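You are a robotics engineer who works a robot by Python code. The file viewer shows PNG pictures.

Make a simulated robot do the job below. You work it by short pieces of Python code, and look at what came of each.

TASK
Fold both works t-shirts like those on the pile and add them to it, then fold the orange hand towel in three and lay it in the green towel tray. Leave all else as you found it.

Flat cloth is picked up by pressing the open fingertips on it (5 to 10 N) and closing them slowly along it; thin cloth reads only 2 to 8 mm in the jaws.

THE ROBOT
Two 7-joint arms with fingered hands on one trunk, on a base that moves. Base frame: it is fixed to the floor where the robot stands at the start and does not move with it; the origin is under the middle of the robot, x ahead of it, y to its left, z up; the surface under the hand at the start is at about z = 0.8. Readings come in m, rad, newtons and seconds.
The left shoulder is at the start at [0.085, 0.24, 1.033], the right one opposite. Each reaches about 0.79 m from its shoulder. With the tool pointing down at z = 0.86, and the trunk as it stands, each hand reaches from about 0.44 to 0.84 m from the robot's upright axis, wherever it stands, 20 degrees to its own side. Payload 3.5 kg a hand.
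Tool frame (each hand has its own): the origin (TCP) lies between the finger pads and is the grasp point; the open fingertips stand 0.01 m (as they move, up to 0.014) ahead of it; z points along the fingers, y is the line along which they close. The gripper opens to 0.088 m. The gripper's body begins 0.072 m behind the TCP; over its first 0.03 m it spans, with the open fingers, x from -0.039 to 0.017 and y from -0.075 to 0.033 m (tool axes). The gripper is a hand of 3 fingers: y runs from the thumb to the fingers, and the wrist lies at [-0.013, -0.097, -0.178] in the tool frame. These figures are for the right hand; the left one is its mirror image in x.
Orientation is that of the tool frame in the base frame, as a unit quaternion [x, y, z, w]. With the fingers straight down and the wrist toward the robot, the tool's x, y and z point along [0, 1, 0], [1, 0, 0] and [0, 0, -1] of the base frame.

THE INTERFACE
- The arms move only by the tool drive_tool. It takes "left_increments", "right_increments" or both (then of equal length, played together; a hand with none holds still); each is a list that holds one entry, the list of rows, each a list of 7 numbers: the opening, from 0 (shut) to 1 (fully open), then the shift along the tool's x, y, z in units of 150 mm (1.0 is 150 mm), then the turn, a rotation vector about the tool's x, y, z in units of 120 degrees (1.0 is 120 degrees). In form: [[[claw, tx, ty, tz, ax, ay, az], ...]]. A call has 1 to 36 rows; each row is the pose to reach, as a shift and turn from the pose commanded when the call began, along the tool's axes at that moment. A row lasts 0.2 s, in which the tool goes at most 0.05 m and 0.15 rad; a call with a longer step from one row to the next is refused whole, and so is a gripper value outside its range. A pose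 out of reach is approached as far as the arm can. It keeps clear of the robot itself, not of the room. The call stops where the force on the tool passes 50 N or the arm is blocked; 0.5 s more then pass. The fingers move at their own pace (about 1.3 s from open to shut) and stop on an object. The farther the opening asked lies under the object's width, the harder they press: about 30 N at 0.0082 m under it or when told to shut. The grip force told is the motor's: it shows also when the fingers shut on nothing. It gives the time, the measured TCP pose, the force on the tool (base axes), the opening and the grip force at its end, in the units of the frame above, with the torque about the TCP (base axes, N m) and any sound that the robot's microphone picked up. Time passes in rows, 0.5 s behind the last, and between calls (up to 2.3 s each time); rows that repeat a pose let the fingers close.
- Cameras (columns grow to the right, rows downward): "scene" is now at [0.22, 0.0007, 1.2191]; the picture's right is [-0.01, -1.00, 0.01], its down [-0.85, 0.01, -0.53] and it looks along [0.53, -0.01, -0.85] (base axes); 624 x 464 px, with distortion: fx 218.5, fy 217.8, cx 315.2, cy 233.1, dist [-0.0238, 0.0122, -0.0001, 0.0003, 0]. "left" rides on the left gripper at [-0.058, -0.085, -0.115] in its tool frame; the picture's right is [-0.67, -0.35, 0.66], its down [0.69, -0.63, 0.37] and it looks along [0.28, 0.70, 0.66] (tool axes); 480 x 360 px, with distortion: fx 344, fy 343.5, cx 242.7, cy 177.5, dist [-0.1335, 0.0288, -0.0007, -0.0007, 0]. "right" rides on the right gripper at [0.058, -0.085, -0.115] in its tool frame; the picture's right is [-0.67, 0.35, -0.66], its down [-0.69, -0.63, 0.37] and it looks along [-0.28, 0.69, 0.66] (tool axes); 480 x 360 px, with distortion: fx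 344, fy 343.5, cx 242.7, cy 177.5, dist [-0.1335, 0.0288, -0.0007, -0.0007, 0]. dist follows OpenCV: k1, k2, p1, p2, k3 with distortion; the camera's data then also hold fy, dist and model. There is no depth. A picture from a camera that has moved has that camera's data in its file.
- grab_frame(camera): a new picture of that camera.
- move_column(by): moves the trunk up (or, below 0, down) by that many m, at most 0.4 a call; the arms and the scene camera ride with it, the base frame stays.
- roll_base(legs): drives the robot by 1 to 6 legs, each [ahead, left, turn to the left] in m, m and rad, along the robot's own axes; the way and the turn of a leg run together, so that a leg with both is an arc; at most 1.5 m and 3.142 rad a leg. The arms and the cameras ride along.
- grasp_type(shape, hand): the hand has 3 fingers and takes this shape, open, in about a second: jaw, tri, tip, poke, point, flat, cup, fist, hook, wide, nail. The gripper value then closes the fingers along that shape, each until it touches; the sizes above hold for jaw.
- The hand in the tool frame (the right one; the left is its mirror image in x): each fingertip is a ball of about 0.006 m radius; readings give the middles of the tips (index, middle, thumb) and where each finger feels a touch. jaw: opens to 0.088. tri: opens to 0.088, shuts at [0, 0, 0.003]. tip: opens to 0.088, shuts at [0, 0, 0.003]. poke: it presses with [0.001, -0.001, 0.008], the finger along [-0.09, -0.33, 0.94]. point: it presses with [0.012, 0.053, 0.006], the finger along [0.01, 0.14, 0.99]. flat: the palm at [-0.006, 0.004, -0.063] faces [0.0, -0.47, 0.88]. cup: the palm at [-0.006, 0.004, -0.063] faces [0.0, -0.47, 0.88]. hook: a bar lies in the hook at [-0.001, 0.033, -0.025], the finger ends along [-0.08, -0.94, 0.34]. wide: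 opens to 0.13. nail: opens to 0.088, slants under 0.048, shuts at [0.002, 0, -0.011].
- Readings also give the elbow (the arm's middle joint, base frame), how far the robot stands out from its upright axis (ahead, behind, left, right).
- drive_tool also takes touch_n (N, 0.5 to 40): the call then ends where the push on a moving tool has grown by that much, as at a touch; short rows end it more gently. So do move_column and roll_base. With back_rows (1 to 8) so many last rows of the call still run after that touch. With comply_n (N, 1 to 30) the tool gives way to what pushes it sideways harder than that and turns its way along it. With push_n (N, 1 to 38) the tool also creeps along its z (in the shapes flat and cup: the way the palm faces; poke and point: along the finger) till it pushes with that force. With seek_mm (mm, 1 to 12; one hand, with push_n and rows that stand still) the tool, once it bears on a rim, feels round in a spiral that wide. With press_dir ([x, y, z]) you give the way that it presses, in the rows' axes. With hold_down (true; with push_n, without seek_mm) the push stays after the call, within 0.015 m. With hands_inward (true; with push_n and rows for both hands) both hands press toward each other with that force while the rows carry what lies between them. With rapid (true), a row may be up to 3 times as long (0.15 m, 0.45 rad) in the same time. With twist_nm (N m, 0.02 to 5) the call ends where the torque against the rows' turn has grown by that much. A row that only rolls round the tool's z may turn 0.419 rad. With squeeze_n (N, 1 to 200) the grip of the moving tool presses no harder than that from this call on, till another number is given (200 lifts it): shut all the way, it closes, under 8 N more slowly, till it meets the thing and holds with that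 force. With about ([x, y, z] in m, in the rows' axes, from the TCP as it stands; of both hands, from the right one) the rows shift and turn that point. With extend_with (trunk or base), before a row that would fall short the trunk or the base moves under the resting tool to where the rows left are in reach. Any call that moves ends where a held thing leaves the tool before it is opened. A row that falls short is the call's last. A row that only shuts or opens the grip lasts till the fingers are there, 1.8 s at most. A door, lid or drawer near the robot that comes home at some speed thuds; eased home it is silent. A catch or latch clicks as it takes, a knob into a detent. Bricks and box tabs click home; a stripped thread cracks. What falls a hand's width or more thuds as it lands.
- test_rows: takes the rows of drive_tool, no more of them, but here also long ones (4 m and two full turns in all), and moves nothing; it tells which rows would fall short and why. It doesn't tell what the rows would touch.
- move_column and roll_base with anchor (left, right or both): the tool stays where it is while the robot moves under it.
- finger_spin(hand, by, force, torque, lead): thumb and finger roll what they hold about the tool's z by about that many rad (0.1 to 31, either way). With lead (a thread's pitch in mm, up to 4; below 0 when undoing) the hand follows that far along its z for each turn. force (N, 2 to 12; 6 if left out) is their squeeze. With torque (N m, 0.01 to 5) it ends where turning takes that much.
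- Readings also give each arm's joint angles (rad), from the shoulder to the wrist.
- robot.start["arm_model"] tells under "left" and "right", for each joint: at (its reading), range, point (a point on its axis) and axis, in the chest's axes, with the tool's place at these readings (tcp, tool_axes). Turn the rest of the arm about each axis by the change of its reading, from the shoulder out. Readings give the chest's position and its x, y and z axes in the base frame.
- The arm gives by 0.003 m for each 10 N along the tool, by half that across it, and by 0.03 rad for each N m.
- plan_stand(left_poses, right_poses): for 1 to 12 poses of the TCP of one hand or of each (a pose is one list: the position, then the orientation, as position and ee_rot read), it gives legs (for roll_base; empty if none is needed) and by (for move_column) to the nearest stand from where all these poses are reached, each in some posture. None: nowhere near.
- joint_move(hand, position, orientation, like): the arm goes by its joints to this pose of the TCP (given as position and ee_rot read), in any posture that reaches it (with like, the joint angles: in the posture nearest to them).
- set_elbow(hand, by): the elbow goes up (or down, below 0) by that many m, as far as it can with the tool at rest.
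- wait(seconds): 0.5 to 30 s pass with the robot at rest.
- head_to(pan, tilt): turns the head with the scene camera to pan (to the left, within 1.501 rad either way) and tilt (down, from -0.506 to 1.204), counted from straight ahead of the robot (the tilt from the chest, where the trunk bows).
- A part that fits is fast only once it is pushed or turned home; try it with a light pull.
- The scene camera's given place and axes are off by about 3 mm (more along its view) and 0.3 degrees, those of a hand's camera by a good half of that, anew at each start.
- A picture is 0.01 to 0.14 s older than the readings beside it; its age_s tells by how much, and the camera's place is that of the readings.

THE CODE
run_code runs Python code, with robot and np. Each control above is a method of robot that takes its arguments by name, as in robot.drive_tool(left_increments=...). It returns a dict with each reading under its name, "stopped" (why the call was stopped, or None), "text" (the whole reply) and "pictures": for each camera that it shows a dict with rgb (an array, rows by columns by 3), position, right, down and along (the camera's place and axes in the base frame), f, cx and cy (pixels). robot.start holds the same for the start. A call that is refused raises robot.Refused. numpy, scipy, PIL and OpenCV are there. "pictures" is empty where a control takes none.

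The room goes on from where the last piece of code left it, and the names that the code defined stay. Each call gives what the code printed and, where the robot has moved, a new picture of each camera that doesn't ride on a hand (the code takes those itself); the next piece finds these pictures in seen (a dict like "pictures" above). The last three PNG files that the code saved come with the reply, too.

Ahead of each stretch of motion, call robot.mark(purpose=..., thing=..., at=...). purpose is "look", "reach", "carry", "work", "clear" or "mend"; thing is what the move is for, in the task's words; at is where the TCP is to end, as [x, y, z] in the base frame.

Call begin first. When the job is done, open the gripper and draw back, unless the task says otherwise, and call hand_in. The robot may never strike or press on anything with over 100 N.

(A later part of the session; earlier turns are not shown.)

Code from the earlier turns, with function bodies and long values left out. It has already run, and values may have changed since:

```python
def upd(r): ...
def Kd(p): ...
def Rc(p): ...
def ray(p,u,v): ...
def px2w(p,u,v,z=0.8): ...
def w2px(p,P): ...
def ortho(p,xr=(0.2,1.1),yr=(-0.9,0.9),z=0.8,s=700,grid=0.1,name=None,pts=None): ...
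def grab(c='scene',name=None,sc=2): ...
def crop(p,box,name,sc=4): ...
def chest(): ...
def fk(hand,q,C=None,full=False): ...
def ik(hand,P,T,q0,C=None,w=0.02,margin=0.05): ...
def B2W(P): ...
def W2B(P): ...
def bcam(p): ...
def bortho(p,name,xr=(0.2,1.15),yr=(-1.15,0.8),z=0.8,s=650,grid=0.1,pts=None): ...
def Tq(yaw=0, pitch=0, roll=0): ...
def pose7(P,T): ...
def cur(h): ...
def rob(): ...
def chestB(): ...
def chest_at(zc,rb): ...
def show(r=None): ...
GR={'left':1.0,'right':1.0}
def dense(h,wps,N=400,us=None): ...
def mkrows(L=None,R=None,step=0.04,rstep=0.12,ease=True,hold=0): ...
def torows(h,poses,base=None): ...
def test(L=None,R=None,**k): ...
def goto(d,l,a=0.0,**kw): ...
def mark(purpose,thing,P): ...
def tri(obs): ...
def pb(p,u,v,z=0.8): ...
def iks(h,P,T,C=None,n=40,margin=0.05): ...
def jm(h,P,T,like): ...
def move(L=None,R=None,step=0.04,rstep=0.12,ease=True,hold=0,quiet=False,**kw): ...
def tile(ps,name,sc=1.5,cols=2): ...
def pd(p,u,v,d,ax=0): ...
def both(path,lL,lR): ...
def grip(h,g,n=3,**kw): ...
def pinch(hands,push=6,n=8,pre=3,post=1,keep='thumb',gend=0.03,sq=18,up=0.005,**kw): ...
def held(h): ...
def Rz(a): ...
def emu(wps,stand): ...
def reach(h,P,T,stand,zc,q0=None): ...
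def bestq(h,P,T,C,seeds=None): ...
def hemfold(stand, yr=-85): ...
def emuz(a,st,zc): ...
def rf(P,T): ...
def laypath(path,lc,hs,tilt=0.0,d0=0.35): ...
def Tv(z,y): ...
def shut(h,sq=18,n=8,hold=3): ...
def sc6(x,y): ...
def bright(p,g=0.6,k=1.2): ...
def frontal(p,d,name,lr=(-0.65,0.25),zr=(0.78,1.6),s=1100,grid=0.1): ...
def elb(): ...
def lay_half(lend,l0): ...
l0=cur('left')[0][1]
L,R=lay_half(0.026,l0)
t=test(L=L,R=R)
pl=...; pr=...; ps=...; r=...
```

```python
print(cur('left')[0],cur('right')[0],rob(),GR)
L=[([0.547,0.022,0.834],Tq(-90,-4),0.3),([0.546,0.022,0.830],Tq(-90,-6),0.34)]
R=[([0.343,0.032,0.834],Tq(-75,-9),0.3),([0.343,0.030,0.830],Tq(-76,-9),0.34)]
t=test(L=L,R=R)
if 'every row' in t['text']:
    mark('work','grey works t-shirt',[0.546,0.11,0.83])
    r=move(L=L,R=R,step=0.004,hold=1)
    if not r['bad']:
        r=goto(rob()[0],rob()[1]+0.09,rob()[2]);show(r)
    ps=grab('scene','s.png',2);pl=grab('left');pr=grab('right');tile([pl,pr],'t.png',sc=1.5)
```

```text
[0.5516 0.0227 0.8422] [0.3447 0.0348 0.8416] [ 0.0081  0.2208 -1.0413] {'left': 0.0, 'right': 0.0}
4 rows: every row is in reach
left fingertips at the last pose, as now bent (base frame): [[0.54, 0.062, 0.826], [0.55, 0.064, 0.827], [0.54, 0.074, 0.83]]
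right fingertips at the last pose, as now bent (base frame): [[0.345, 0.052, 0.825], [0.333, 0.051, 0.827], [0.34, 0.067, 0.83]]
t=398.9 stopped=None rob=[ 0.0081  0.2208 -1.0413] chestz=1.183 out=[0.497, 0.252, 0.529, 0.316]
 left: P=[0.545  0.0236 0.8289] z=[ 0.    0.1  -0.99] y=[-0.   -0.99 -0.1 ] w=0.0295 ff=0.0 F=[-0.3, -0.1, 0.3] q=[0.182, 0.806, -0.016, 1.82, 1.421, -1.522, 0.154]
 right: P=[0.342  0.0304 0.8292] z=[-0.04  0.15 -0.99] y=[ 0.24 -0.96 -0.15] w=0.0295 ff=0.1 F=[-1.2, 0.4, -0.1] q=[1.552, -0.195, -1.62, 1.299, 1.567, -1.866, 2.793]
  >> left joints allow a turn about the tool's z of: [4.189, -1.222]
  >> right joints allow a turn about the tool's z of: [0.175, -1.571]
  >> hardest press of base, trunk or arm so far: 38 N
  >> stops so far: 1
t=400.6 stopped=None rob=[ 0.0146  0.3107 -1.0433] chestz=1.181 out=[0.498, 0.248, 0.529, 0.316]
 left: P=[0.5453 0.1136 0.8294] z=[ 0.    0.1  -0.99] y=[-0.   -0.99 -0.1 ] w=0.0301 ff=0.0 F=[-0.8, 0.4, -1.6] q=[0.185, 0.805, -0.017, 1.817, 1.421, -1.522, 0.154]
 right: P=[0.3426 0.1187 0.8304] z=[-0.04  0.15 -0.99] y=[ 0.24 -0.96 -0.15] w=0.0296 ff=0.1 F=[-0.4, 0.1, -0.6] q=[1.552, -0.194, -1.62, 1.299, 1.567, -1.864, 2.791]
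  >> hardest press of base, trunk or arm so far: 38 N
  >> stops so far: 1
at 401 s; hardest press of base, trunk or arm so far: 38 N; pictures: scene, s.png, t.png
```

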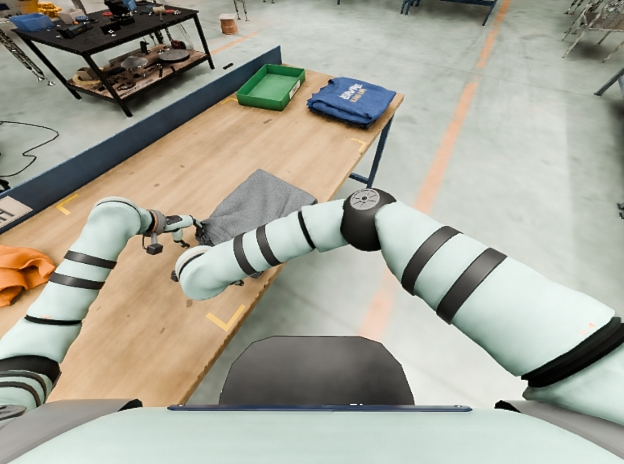

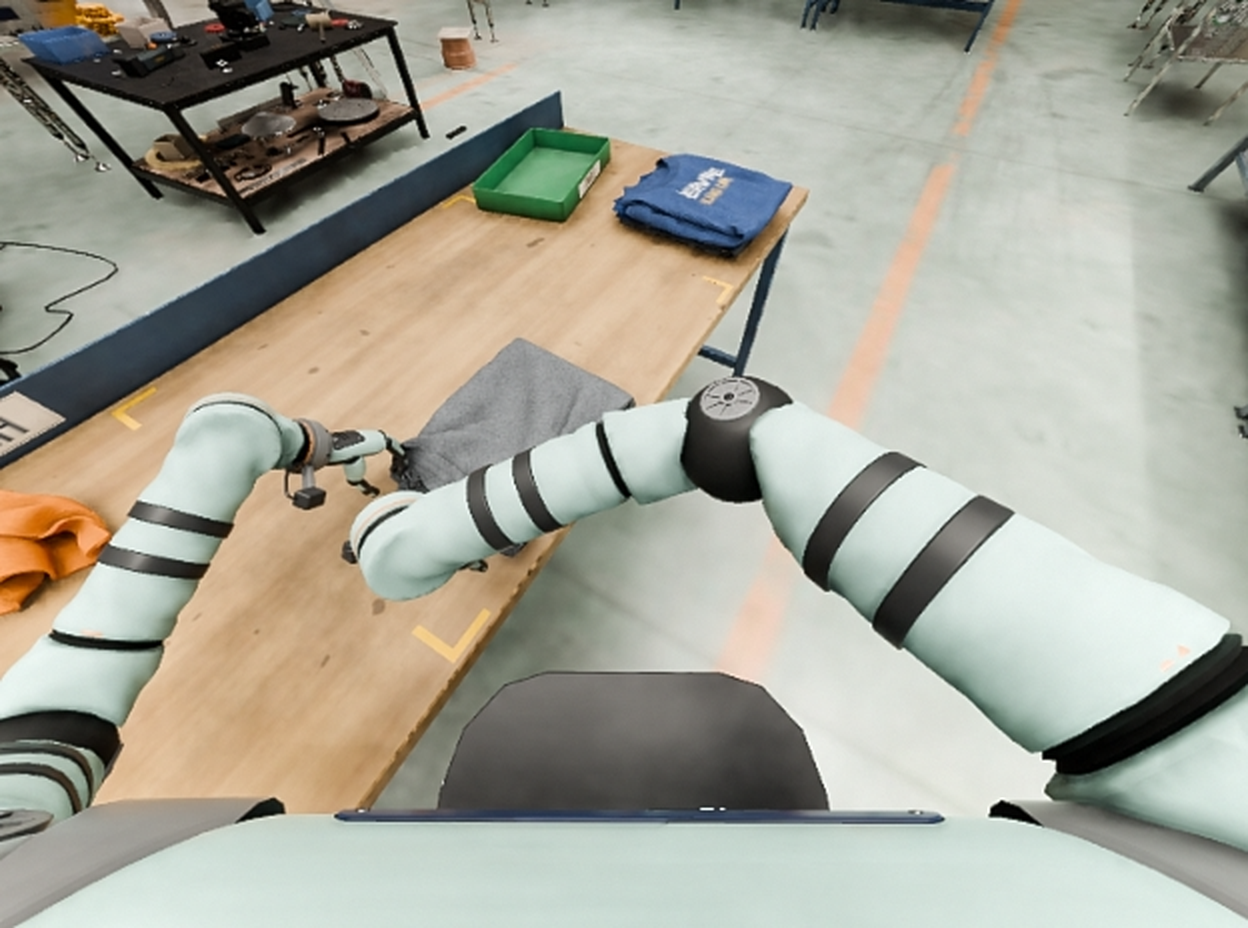

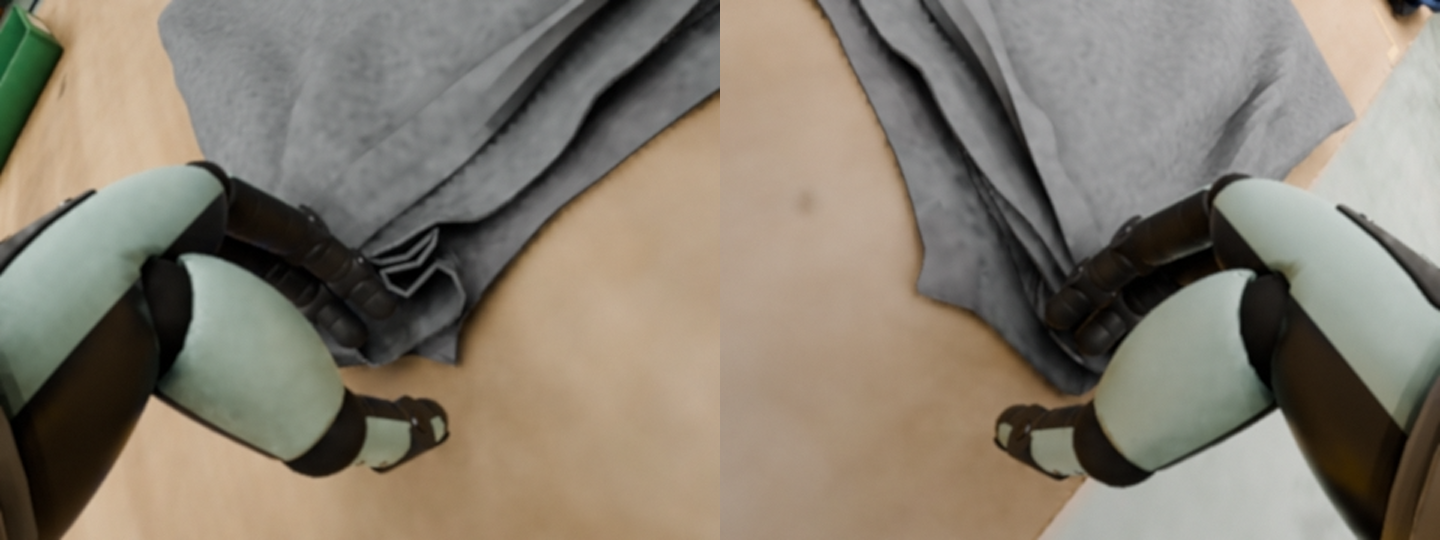

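```python
L=[([0.545,0.122,0.86],Tq(-90,-6),0.38),([0.545,0.06,0.91],Tq(-90,-5),0.48),([0.548,-0.07,0.915],Tq(-90,-4),0.54)]
R=[([0.343,0.124,0.86],Tq(-76,-9),0.38),([0.347,0.06,0.91],Tq(-80,-7),0.48),([0.355,-0.06,0.915],Tq(-88,-4),0.54)]
t=test(L=L,R=R)
if 'every row' in t['text']:
    mark('reach','grey works t-shirt',[0.548,-0.205,0.915])
    r=move(L=L,R=R,step=0.035);print(elb())
    pl0=grab('left');pr0=grab('right');ps0=grab('scene')
    if not r['bad']:
        r=goto(0.014,0.175,np.radians(-60));show(r)
    ps=grab('scene','s.png',2);pl=grab('left');pr=grab('right');tile([pl,pr],'t.png',sc=1.5)
    bortho(ps,'o.png',xr=(0.2,0.8),yr=(-0.5,0.3),s=1400,grid=0.05,z=0.815)
```

```text
9 rows: every row is in reach
left fingertips at the last pose, as now bent (base frame): [[0.549, -0.044, 0.91], [0.563, -0.043, 0.91], [0.55, -0.001, 0.913]]
right fingertips at the last pose, as now bent (base frame): [[0.367, -0.047, 0.911], [0.352, -0.049, 0.911], [0.357, -0.006, 0.915]]
t=403.0 stopped=None rob=[ 0.0145  0.3104 -1.0443] chestz=1.182 out=[0.661, 0.248, 0.464, 0.309]
 left: P=[ 0.5472 -0.0719  0.9139] z=[ 0.    0.08 -1.  ] y=[-0.   -1.   -0.08] w=0.0467 ff=0.0 F=[-1.0, -0.4, -0.6] q=[0.813, 0.674, -0.264, 1.372, 1.4, -1.616, 0.284]
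 right: P=[ 0.3553 -0.0593  0.9148] z=[-0.01  0.07 -1.  ] y=[ 0.03 -1.   -0.07] w=0.0455 ff=0.1 F=[0.8, -0.6, -0.2] q=[1.676, 0.084, -1.518, 1.203, 1.67, -1.899, 2.623]
  >> left joints allow a turn about the tool's z of: [1.047, -1.047]
  >> right joints allow a turn about the tool's z of: [0.524, -2.618]
  >> hardest press of base, trunk or arm so far: 38 N
  >> stops so far: 1
[[0.48, 0.28, 1.024], [0.07, -0.058, 1.173]]
t=404.8 stopped=None rob=[ 0.0151  0.1813 -1.0413] chestz=1.183 out=[0.663, 0.263, 0.464, 0.31]
 left: P=[ 0.5474 -0.2071  0.9137] z=[ 0.    0.07 -1.  ] y=[-0.   -1.   -0.07] w=0.0467 ff=0.2 F=[0.5, 0.7, -0.6] q=[0.808, 0.674, -0.262, 1.377, 1.398, -1.611, 0.283]
 right: P=[ 0.354  -0.1972  0.915 ] z=[-0.    0.07 -1.  ] y=[ 0.03 -1.   -0.07] w=0.0455 ff=0.0 F=[-0.4, 0.4, -0.7] q=[1.674, 0.086, -1.517, 1.203, 1.667, -1.895, 2.621]
  >> hardest press of base, trunk or arm so far: 38 N
  >> stops so far: 1
at 405 s; hardest press of base, trunk or arm so far: 38 N; pictures: scene, s.png, t.png, o.png
```

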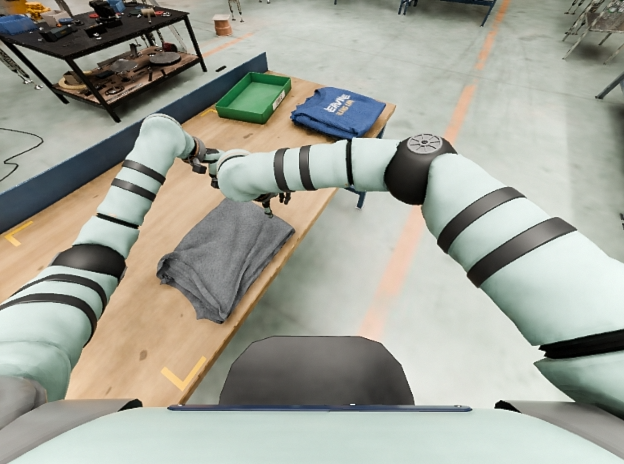

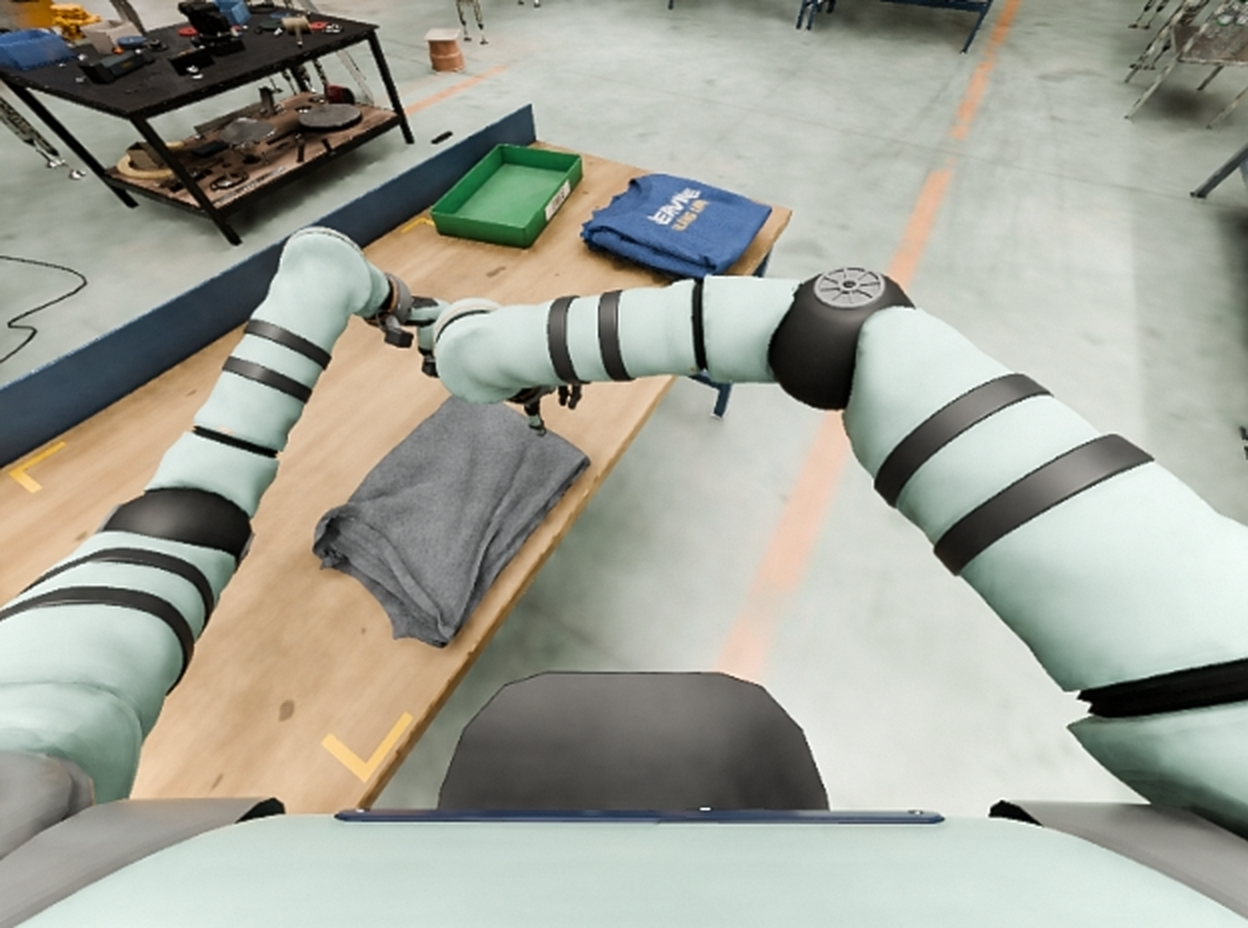

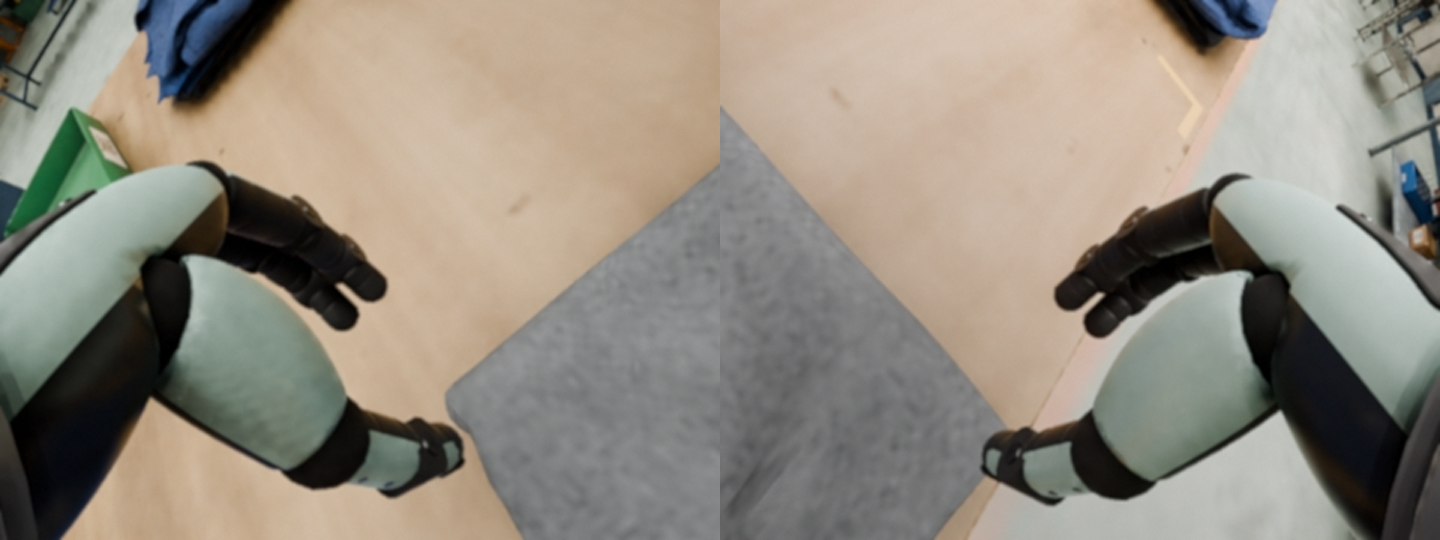

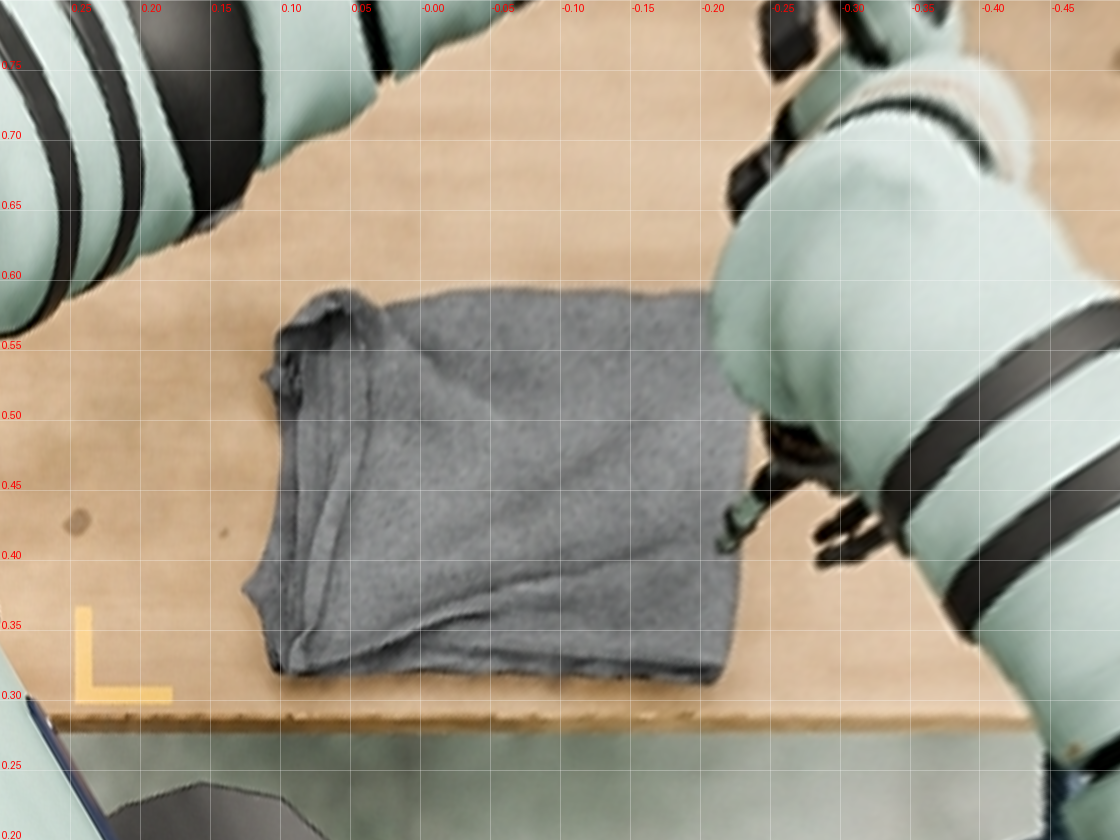

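```python
bortho(pl,'o.png',xr=(0.42,0.64),yr=(-0.30,-0.10),z=0.812,s=3000,grid=0.02)
bortho(pr,'o2.png',xr=(0.26,0.48),yr=(-0.30,-0.10),z=0.812,s=3000,grid=0.02)
tile([pl0,pr0],'t.png',sc=1.5)
```

```text
at 405 s; hardest press of base, trunk or arm so far: 38 N; pictures: o.png, o2.png, t.png
```

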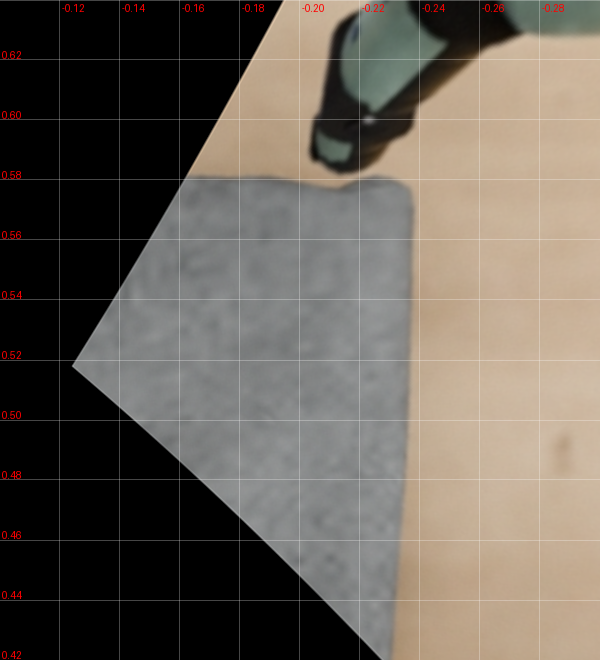

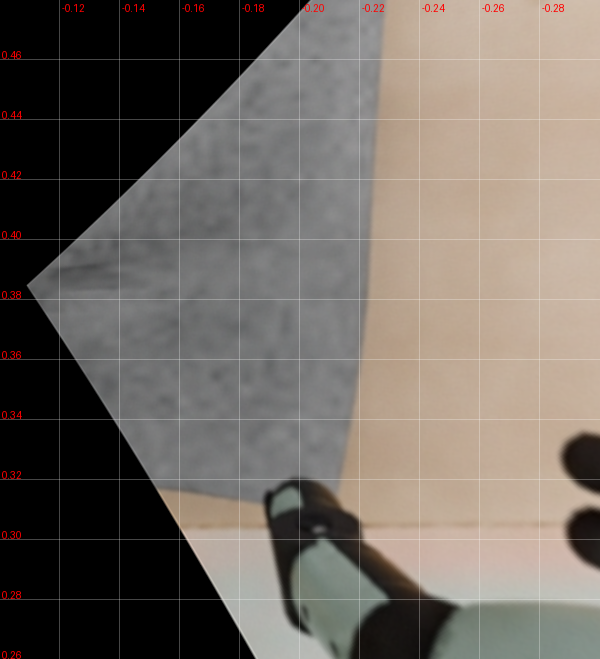

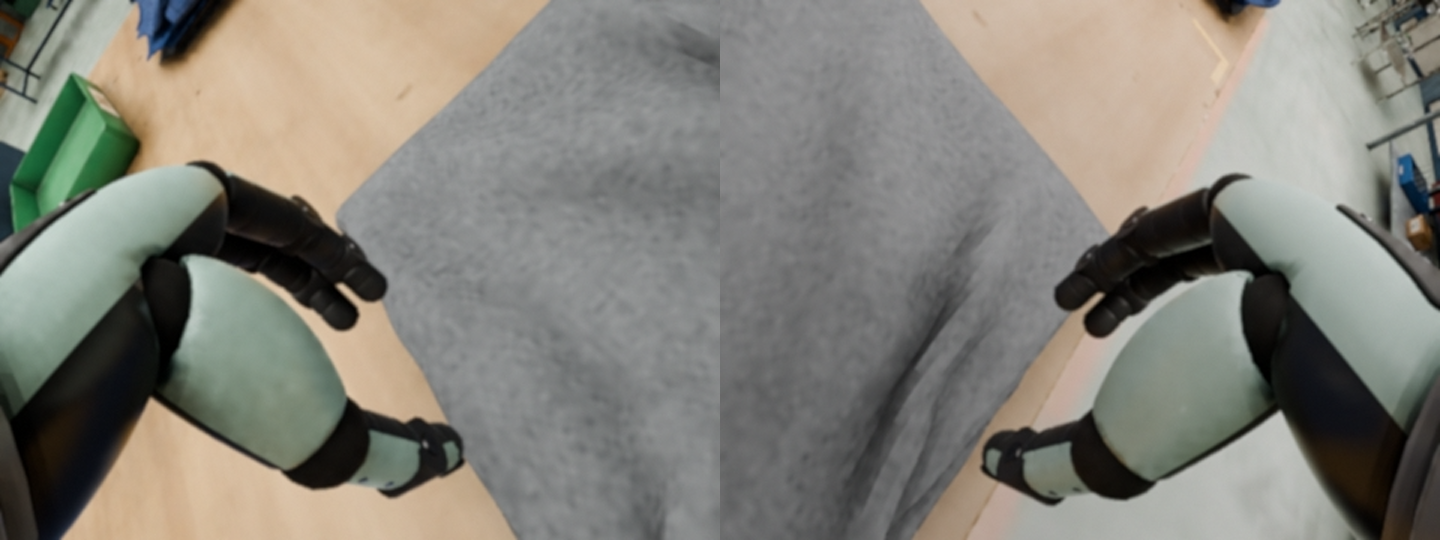

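```python
L=[([0.545,-0.218,0.855],Tq(-90,-5),0.57),([0.545,-0.2185,0.821],Tq(-90,-5),0.57)]
R=[([0.349,-0.204,0.855],Tq(-88,-5),0.51),([0.348,-0.205,0.821],Tq(-88,-5),0.51)]
t=test(L=L,R=R)
if 'every row' in t['text']:
    mark('reach','grey works t-shirt',[0.545,-0.2185,0.821])
    r=move(L=L,R=R,step=0.025)
    if not r['bad']:
        mark('carry','grey works t-shirt',[0.545,-0.195,0.815])
        r=pinch(['left','right'],push=7,n=8,pre=3,keep='thumb',sq=22)
        print(held('left'));print(held('right'));print(elb())
    pl=grab('left');pr=grab('right');tile([pl,pr],'t.png',sc=1.5)
```

```text
4 rows: every row is in reach
left fingertips at the last pose, as now bent (base frame): [[0.559, -0.198, 0.816], [0.573, -0.197, 0.816], [0.559, -0.139, 0.821]]
right fingertips at the last pose, as now bent (base frame): [[0.374, -0.199, 0.816], [0.36, -0.201, 0.816], [0.361, -0.141, 0.822]]
t=406.2 stopped=None rob=[ 0.0152  0.1815 -1.0413] chestz=1.183 out=[0.67, 0.263, 0.436, 0.311]
 left: P=[ 0.5435 -0.218   0.8219] z=[ 0.    0.09 -1.  ] y=[-0.   -1.   -0.09] w=0.0499 ff=0.0 F=[0.0, -1.0, 0.4] q=[0.766, 0.562, -0.307, 1.164, 1.237, -1.358, 0.072]
 right: P=[ 0.3495 -0.202   0.8219] z=[-0.    0.09 -1.  ] y=[ 0.03 -1.   -0.09] w=0.045 ff=0.0 F=[0.0, 1.1, 0.2] q=[1.494, 0.002, -1.593, 1.035, 1.445, -1.696, 2.508]
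  >> left joints allow a turn about the tool's z of: [0.698, -1.047]
  >> right joints allow a turn about the tool's z of: [0.349, -1.396]
  >> hardest press of base, trunk or arm so far: 38 N
  >> stops so far: 1
closed: [('left', 0.0089, 22.2, [-1.8, -1.9, 5.8], array([ 0.5437, -0.192 ,  0.8169])), ('right', 0.0096, 21.8, [0.7, -2.3, 7.4], array([ 0.3487, -0.1822,  0.8143]))] None
left: w=0.0089 ff=22.2 gap=0.0193 tips=[[-0.004, 0.0081, 0.0043], [0.0085, 0.0087, 0.0022], [0.0007, -0.0109, 0.0018]]
right: w=0.0096 ff=21.8 gap=0.0169 tips=[[0.0077, 0.0101, 0.0031], [-0.0096, 0.0115, 0.0037], [0.0036, -0.0061, 0.0001]]
[[0.46, 0.16, 0.984], [0.072, -0.168, 1.103]]
at 410 s; hardest press of base, trunk or arm so far: 38 N; pictures: scene, t.png
```

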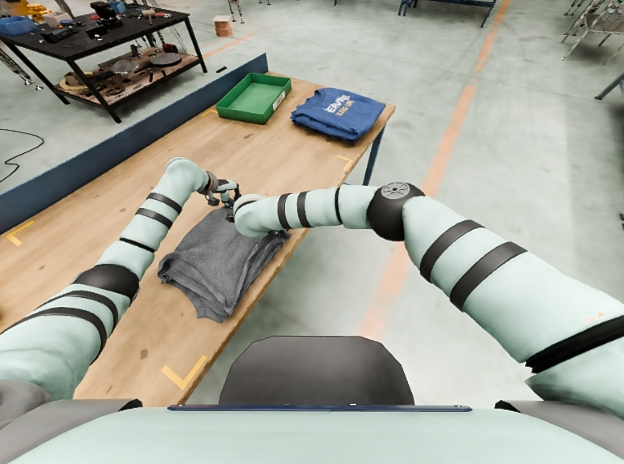

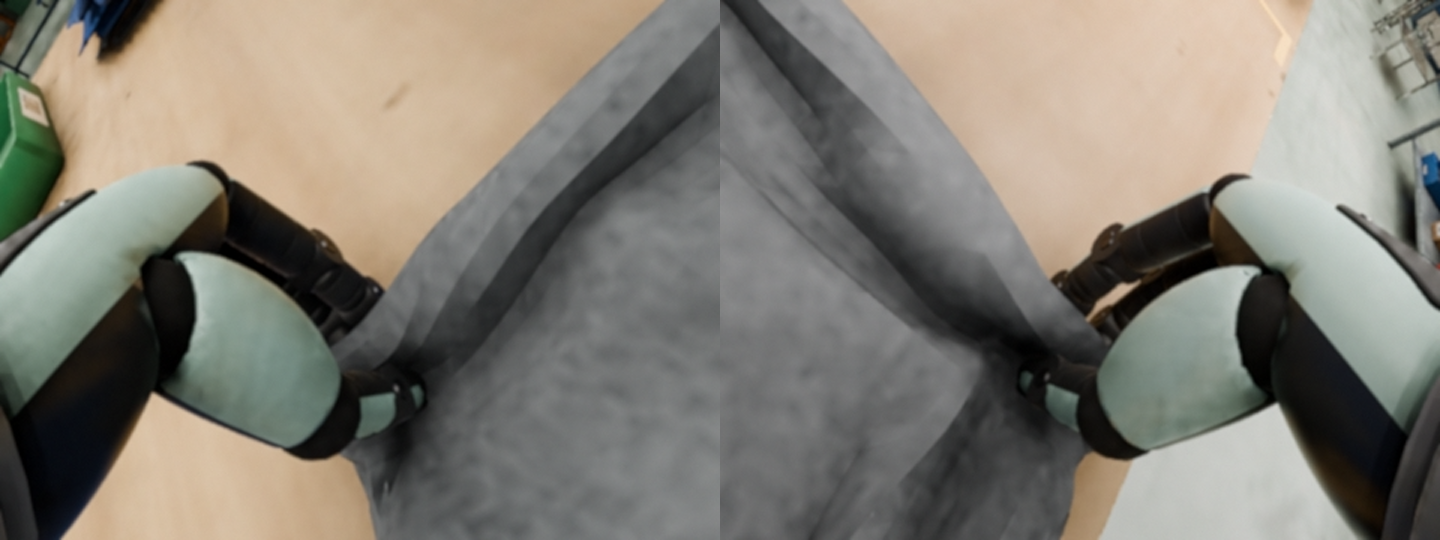

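```python
hs=0.0978
def pair(c,yaw,pitch,dz=0.0,dy=0.0):
    e=Rz(np.radians(yaw))@np.array([dy/2,hs,0]);c=np.array(c,float)
    return (c+e+[0,0,dz/2],Tq(yaw,pitch)),(c-e-[0,0,dz/2],Tq(yaw,pitch))
w=[pair([0.446,-0.172,0.87],-90,-3,0.003,0.008),pair([0.446,-0.15,0.97],-86,2,0.006,0.004),pair([0.44,-0.15,1.08],-78,8,0.008,0.0)]
L=[x[0] for x in w];R=[x[1] for x in w]
t=test(L=L,R=R)
if 'every row' in t['text']:
    mark('carry','grey works t-shirt',[0.36,-0.73,0.91])
    r=move(L=L,R=R,step=0.03);print(elb());print(held('left'));print(held('right'))
    if not r['bad']:
        r=upd(robot.move_column(by=0.12));show(r);print(held('left'));print(held('right'))
    ps=grab('scene','s.png',2);pl=grab('left');pr=grab('right');tile([pl,pr],'t.png',sc=1.5)
```

```text
9 rows: every row is in reach
left fingertips at the last pose, as now bent (base frame): [[0.542, -0.093, 1.079], [0.557, -0.089, 1.08], [0.543, -0.072, 1.078]]
right fingertips at the last pose, as now bent (base frame): [[0.37, -0.144, 1.072], [0.352, -0.152, 1.072], [0.359, -0.132, 1.073]]
t=412.5 stopped=None rob=[ 0.0152  0.1815 -1.0413] chestz=1.183 out=[0.571, 0.263, 0.552, 0.304]
 left: P=[ 0.536  -0.1297  1.0826] z=[ 0.03 -0.14 -0.99] y=[ 0.21 -0.97  0.14] w=0.0006 ff=22.1 F=[-0.6, -0.9, 0.4] q=[0.737, 1.026, -0.089, 1.929, 1.616, -1.761, 0.843]
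 right: P=[ 0.3444 -0.1701  1.0746] z=[ 0.02 -0.13 -0.99] y=[ 0.2  -0.97  0.14] w=0.0039 ff=21.7 F=[-0.3, -0.1, -0.4] q=[1.965, 0.23, -1.414, 1.513, 1.878, -2.173, 2.733]
  >> left joints allow a turn about the tool's z of: [1.745, -1.396]
  >> right joints allow a turn about the tool's z of: [0.349, -3.142]
  >> hardest press of base, trunk or arm so far: 38 N
  >> stops so far: 1
[[0.533, 0.229, 1.08], [0.058, -0.192, 1.278]]
left: w=0.0006 ff=22.1 gap=0.0180 tips=[[-0.0059, 0.0063, 0.005], [0.0104, 0.0074, 0.0041], [0.002, -0.0111, 0.0011]]
right: w=0.0039 ff=21.7 gap=0.0137 tips=[[0.0051, 0.008, 0.0041], [-0.0113, 0.0077, 0.0031], [0.0003, -0.0059, 0.0016]]
t=414.6 stopped=None rob=[ 0.0152  0.1815 -1.0413] chestz=1.305 out=[0.572, 0.263, 0.571, 0.305]
 left: P=[ 0.5382 -0.1304  1.1999] z=[ 0.03 -0.14 -0.99] y=[ 0.21 -0.97  0.14] w=0.0006 ff=21.9 F=[0.0, 0.4, -1.0] q=[0.871, 1.258, -0.534, 1.826, 1.609, -1.333, 0.763]
 right: P=[ 0.345  -0.1712  1.1921] z=[ 0.03 -0.14 -0.99] y=[ 0.21 -0.97  0.14] w=0.003 ff=21.8 F=[0.2, 0.7, -0.1] q=[2.091, 0.199, -1.689, 1.422, 1.887, -1.745, 2.524]
  >> hardest press of base, trunk or arm so far: 38 N
  >> stops so far: 1
left: w=0.0006 ff=21.9 gap=0.0180 tips=[[-0.0059, 0.0063, 0.005], [0.0104, 0.0074, 0.0041], [0.002, -0.0111, 0.0011]]
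right: w=0.003 ff=21.8 gap=0.0159 tips=[[0.0054, 0.0087, 0.004], [-0.0103, 0.0094, 0.0045], [0.0008, -0.0069, 0.0019]]
at 415 s; hardest press of base, trunk or arm so far: 38 N; pictures: scene, s.png, t.png
```

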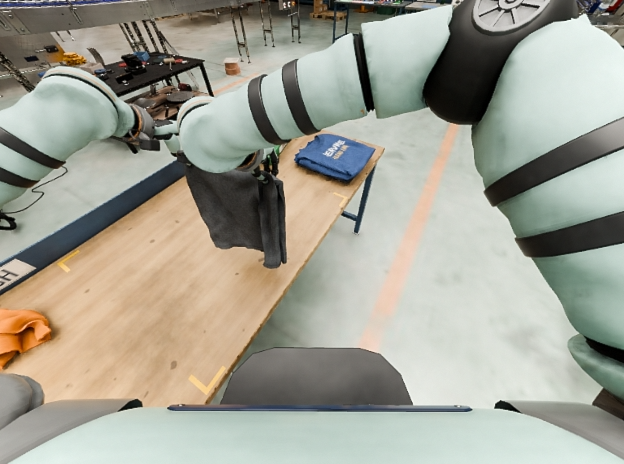

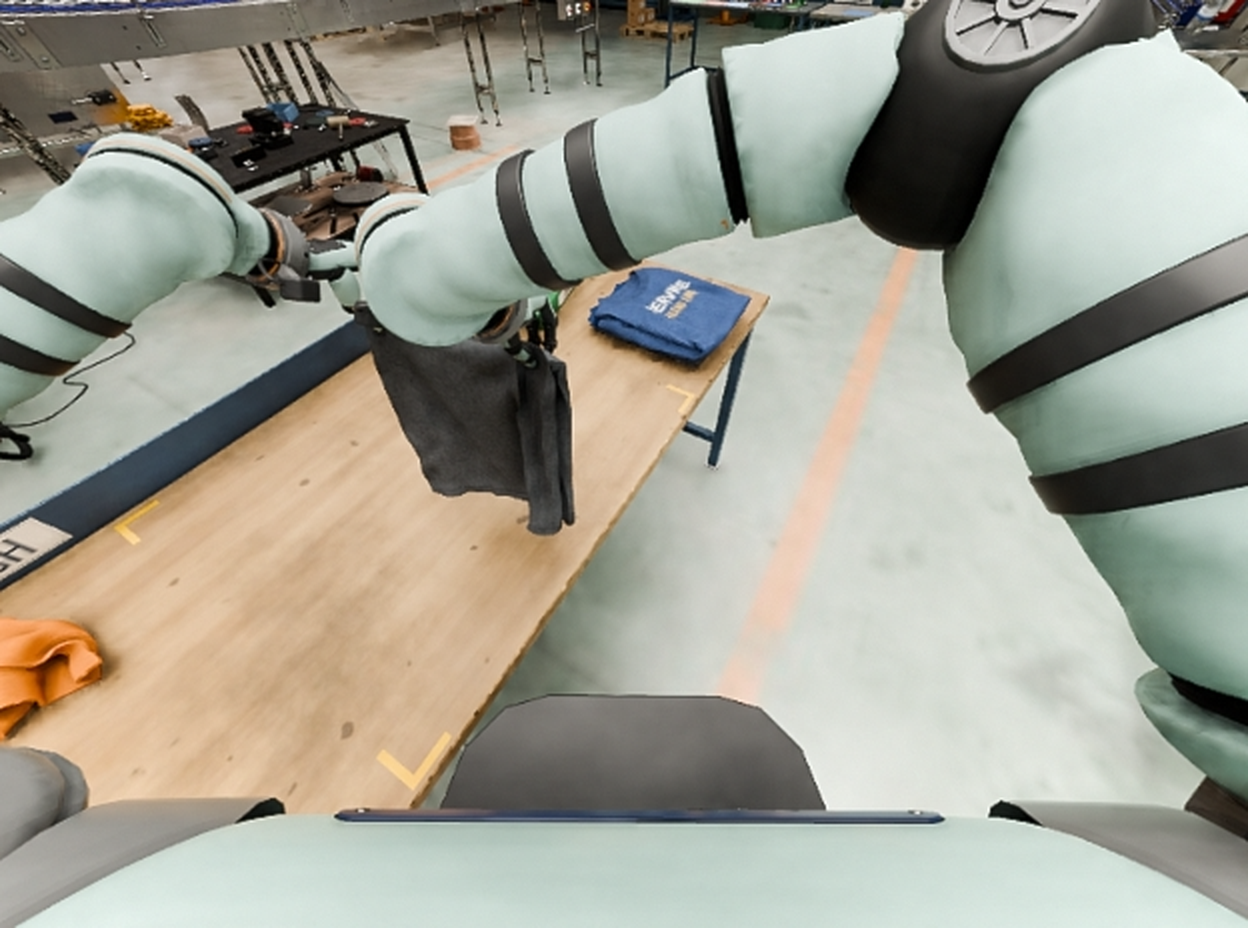

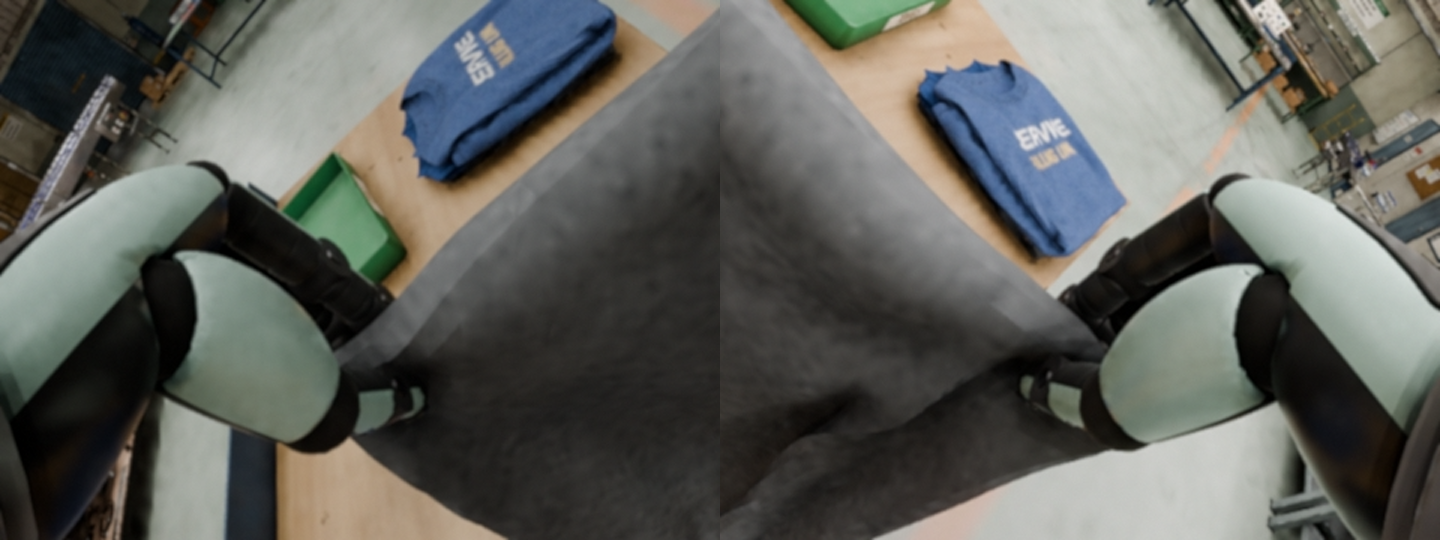

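```python
hs=0.0995
def rpair(x,z,pitch,dz=0.006,y=0.0,yaw=0):
    e=Rz(np.radians(yaw))@np.array([0,hs,0]);c=np.array([x,y,z])
    return rf(c+e+[0,0,dz/2],Tq(yaw,pitch)),rf(c-e-[0,0,dz/2],Tq(yaw,pitch))
w=[rpair(0.53,1.235,16,y=0.10,yaw=-9),rpair(0.57,1.265,27)]
L=[x[0] for x in w];R=[x[1] for x in w]
t=test(L=L,R=R)
if 'every row' in t['text']:
    r=move(L=L,R=R,step=0.025);print(elb());print(held('left'));print(held('right'))
    ps=grab('scene','s.png',2);pl=grab('left');pr=grab('right');tile([pl,pr],'t.png',sc=1.5)
```

```text
8 rows: every row is in reach
left fingertips at the last pose, as now bent (base frame): [[0.407, -0.235, 1.268], [0.421, -0.226, 1.269], [0.405, -0.217, 1.262]]
right fingertips at the last pose, as now bent (base frame): [[0.256, -0.343, 1.263], [0.244, -0.352, 1.263], [0.245, -0.334, 1.258]]
t=418.3 stopped=None rob=[ 0.0152  0.1815 -1.0413] chestz=1.304 out=[0.596, 0.263, 0.435, 0.43]
 left: P=[ 0.3849 -0.2614  1.2679] z=[ 0.23 -0.39 -0.89] y=[ 0.45 -0.77  0.45] w=0.0006 ff=21.7 F=[0.3, 1.0, -0.6] q=[1.269, 0.764, -0.822, 1.895, 1.065, -1.845, 1.724]
 right: P=[ 0.2155 -0.3598  1.2615] z=[ 0.23 -0.39 -0.89] y=[ 0.45 -0.77  0.45] w=0.003 ff=22.6 F=[0.6, 0.6, 0.1] q=[1.908, 0.953, -1.681, 1.913, 1.127, -1.367, 2.087]
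  >> left joints allow a turn about the tool's z of: [5.236, -0.698]
  >> right joints allow a turn about the tool's z of: [0.873, -0.873]
  >> hardest press of base, trunk or arm so far: 38 N
  >> stops so far: 1
[[0.483, 0.099, 1.289], [-0.156, -0.243, 1.453]]
left: w=0.0006 ff=21.7 gap=0.0180 tips=[[-0.0058, 0.0057, 0.0036], [0.0099, 0.0084, 0.004], [0.0027, -0.0109, 0.0025]]
right: w=0.003 ff=22.6 gap=0.0150 tips=[[0.0054, 0.0087, 0.004], [-0.0102, 0.0083, 0.0037], [0.0021, -0.0065, 0.0017]]
at 420 s; hardest press of base, trunk or arm so far: 38 N; pictures: scene, s.png, t.png
```

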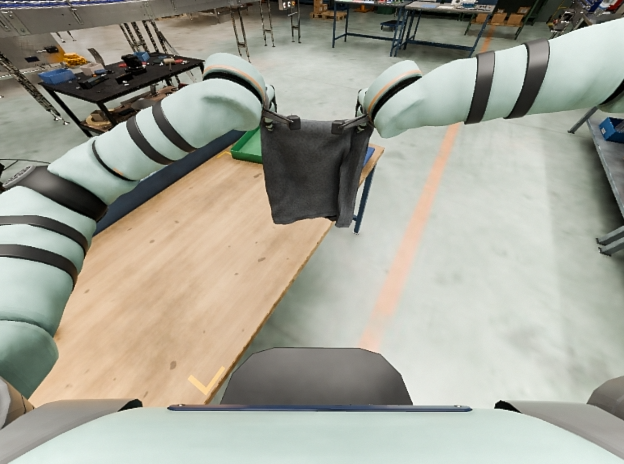

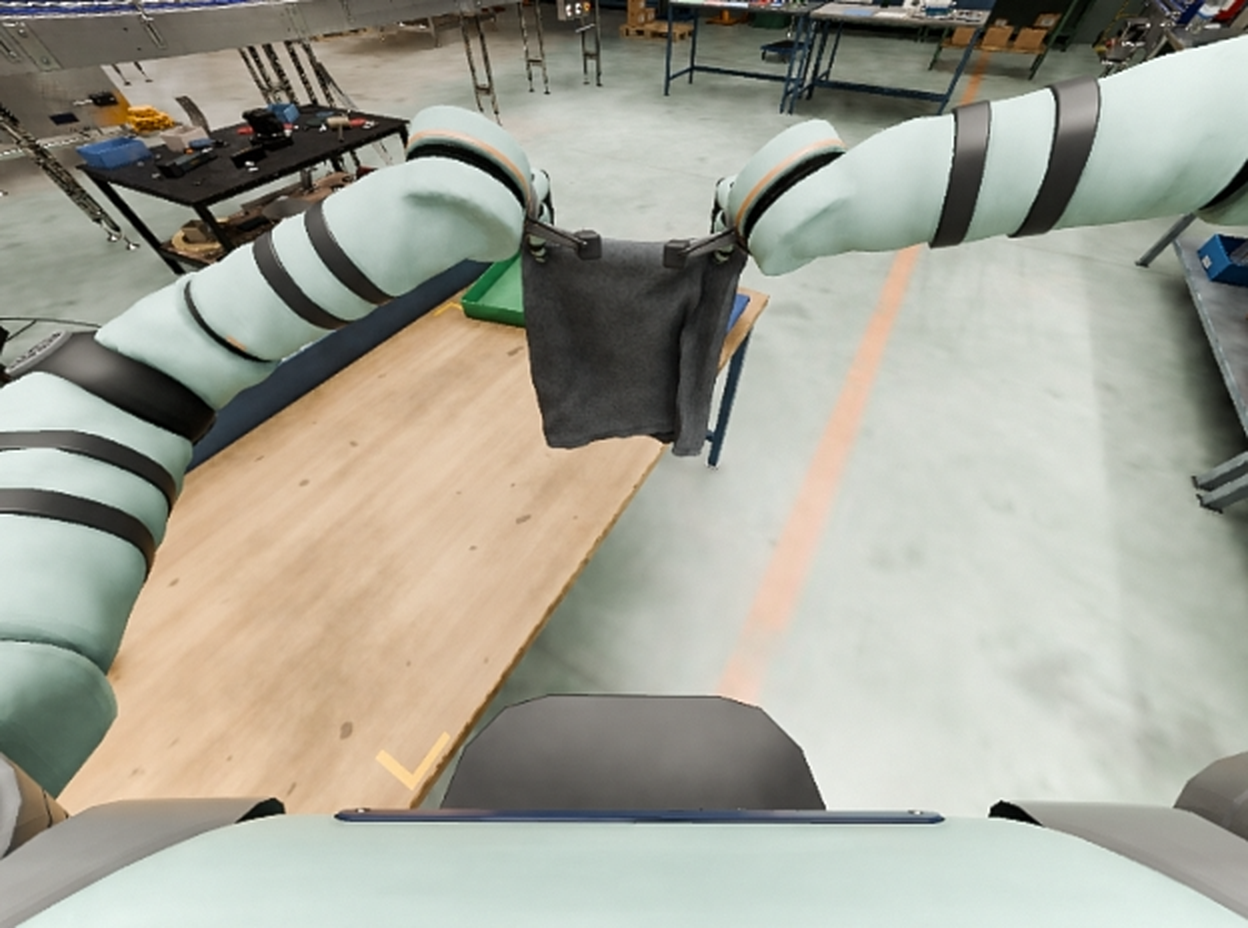

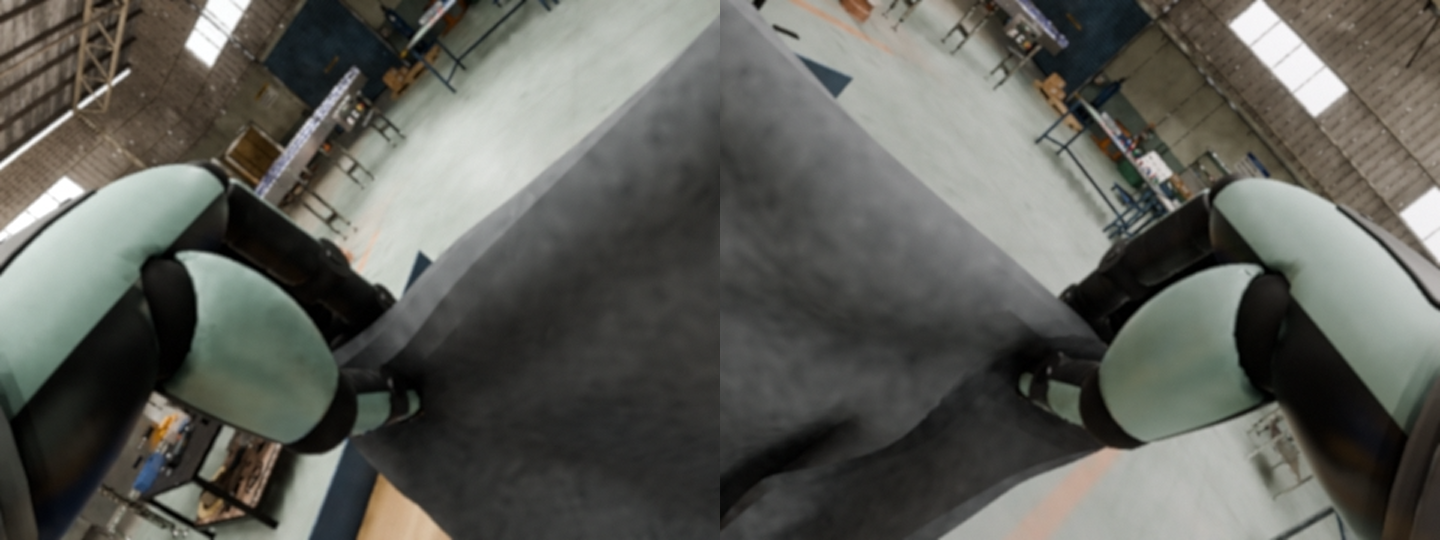

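```python
r=goto(-0.04,-0.832,0.0);show(r);print(held('left'));print(held('right'))
ps=grab('scene','s.png',2)
dmid=(cur('left')[0][0]+cur('right')[0][0])/2
frontal(ps,dmid,'f.png',(-1.1,-0.55),(0.8,1.35))
bortho(ps,'o.png',xr=(0.2,0.8),yr=(-1.15,-0.5),s=1400,grid=0.05,z=0.865)
```

```text
t=424.8 stopped=None rob=[-0.0374 -0.8386  0.0097] chestz=1.304 out=[0.597, 0.262, 0.433, 0.433]
 left: P=[ 0.5306 -0.7349  1.2687] z=[ 0.45  0.   -0.89] y=[0.89 0.   0.45] w=0.0001 ff=21.5 F=[0.7, -1.2, -0.3] q=[1.269, 0.766, -0.822, 1.899, 1.065, -1.847, 1.728]
 right: P=[ 0.5309 -0.9313  1.2623] z=[ 0.45  0.   -0.89] y=[0.89 0.   0.45] w=0.0021 ff=22.0 F=[-0.3, 0.8, 0.2] q=[1.909, 0.951, -1.681, 1.916, 1.127, -1.372, 2.094]
  >> hardest press of base, trunk or arm so far: 38 N
  >> stops so far: 1
  >> cut short: leg 1
left: w=0.0001 ff=21.5 gap=0.0165 tips=[[-0.0063, 0.0036, 0.0039], [0.0102, 0.0094, 0.0054], [0.0086, -0.01, 0.0016]]
right: w=0.0021 ff=22.0 gap=0.0135 tips=[[0.0036, 0.0091, 0.0041], [-0.0091, 0.006, 0.004], [0.0047, -0.0059, 0.0019]]
at 425 s; hardest press of base, trunk or arm so far: 38 N; pictures: scene, s.png, f.png, o.png
```

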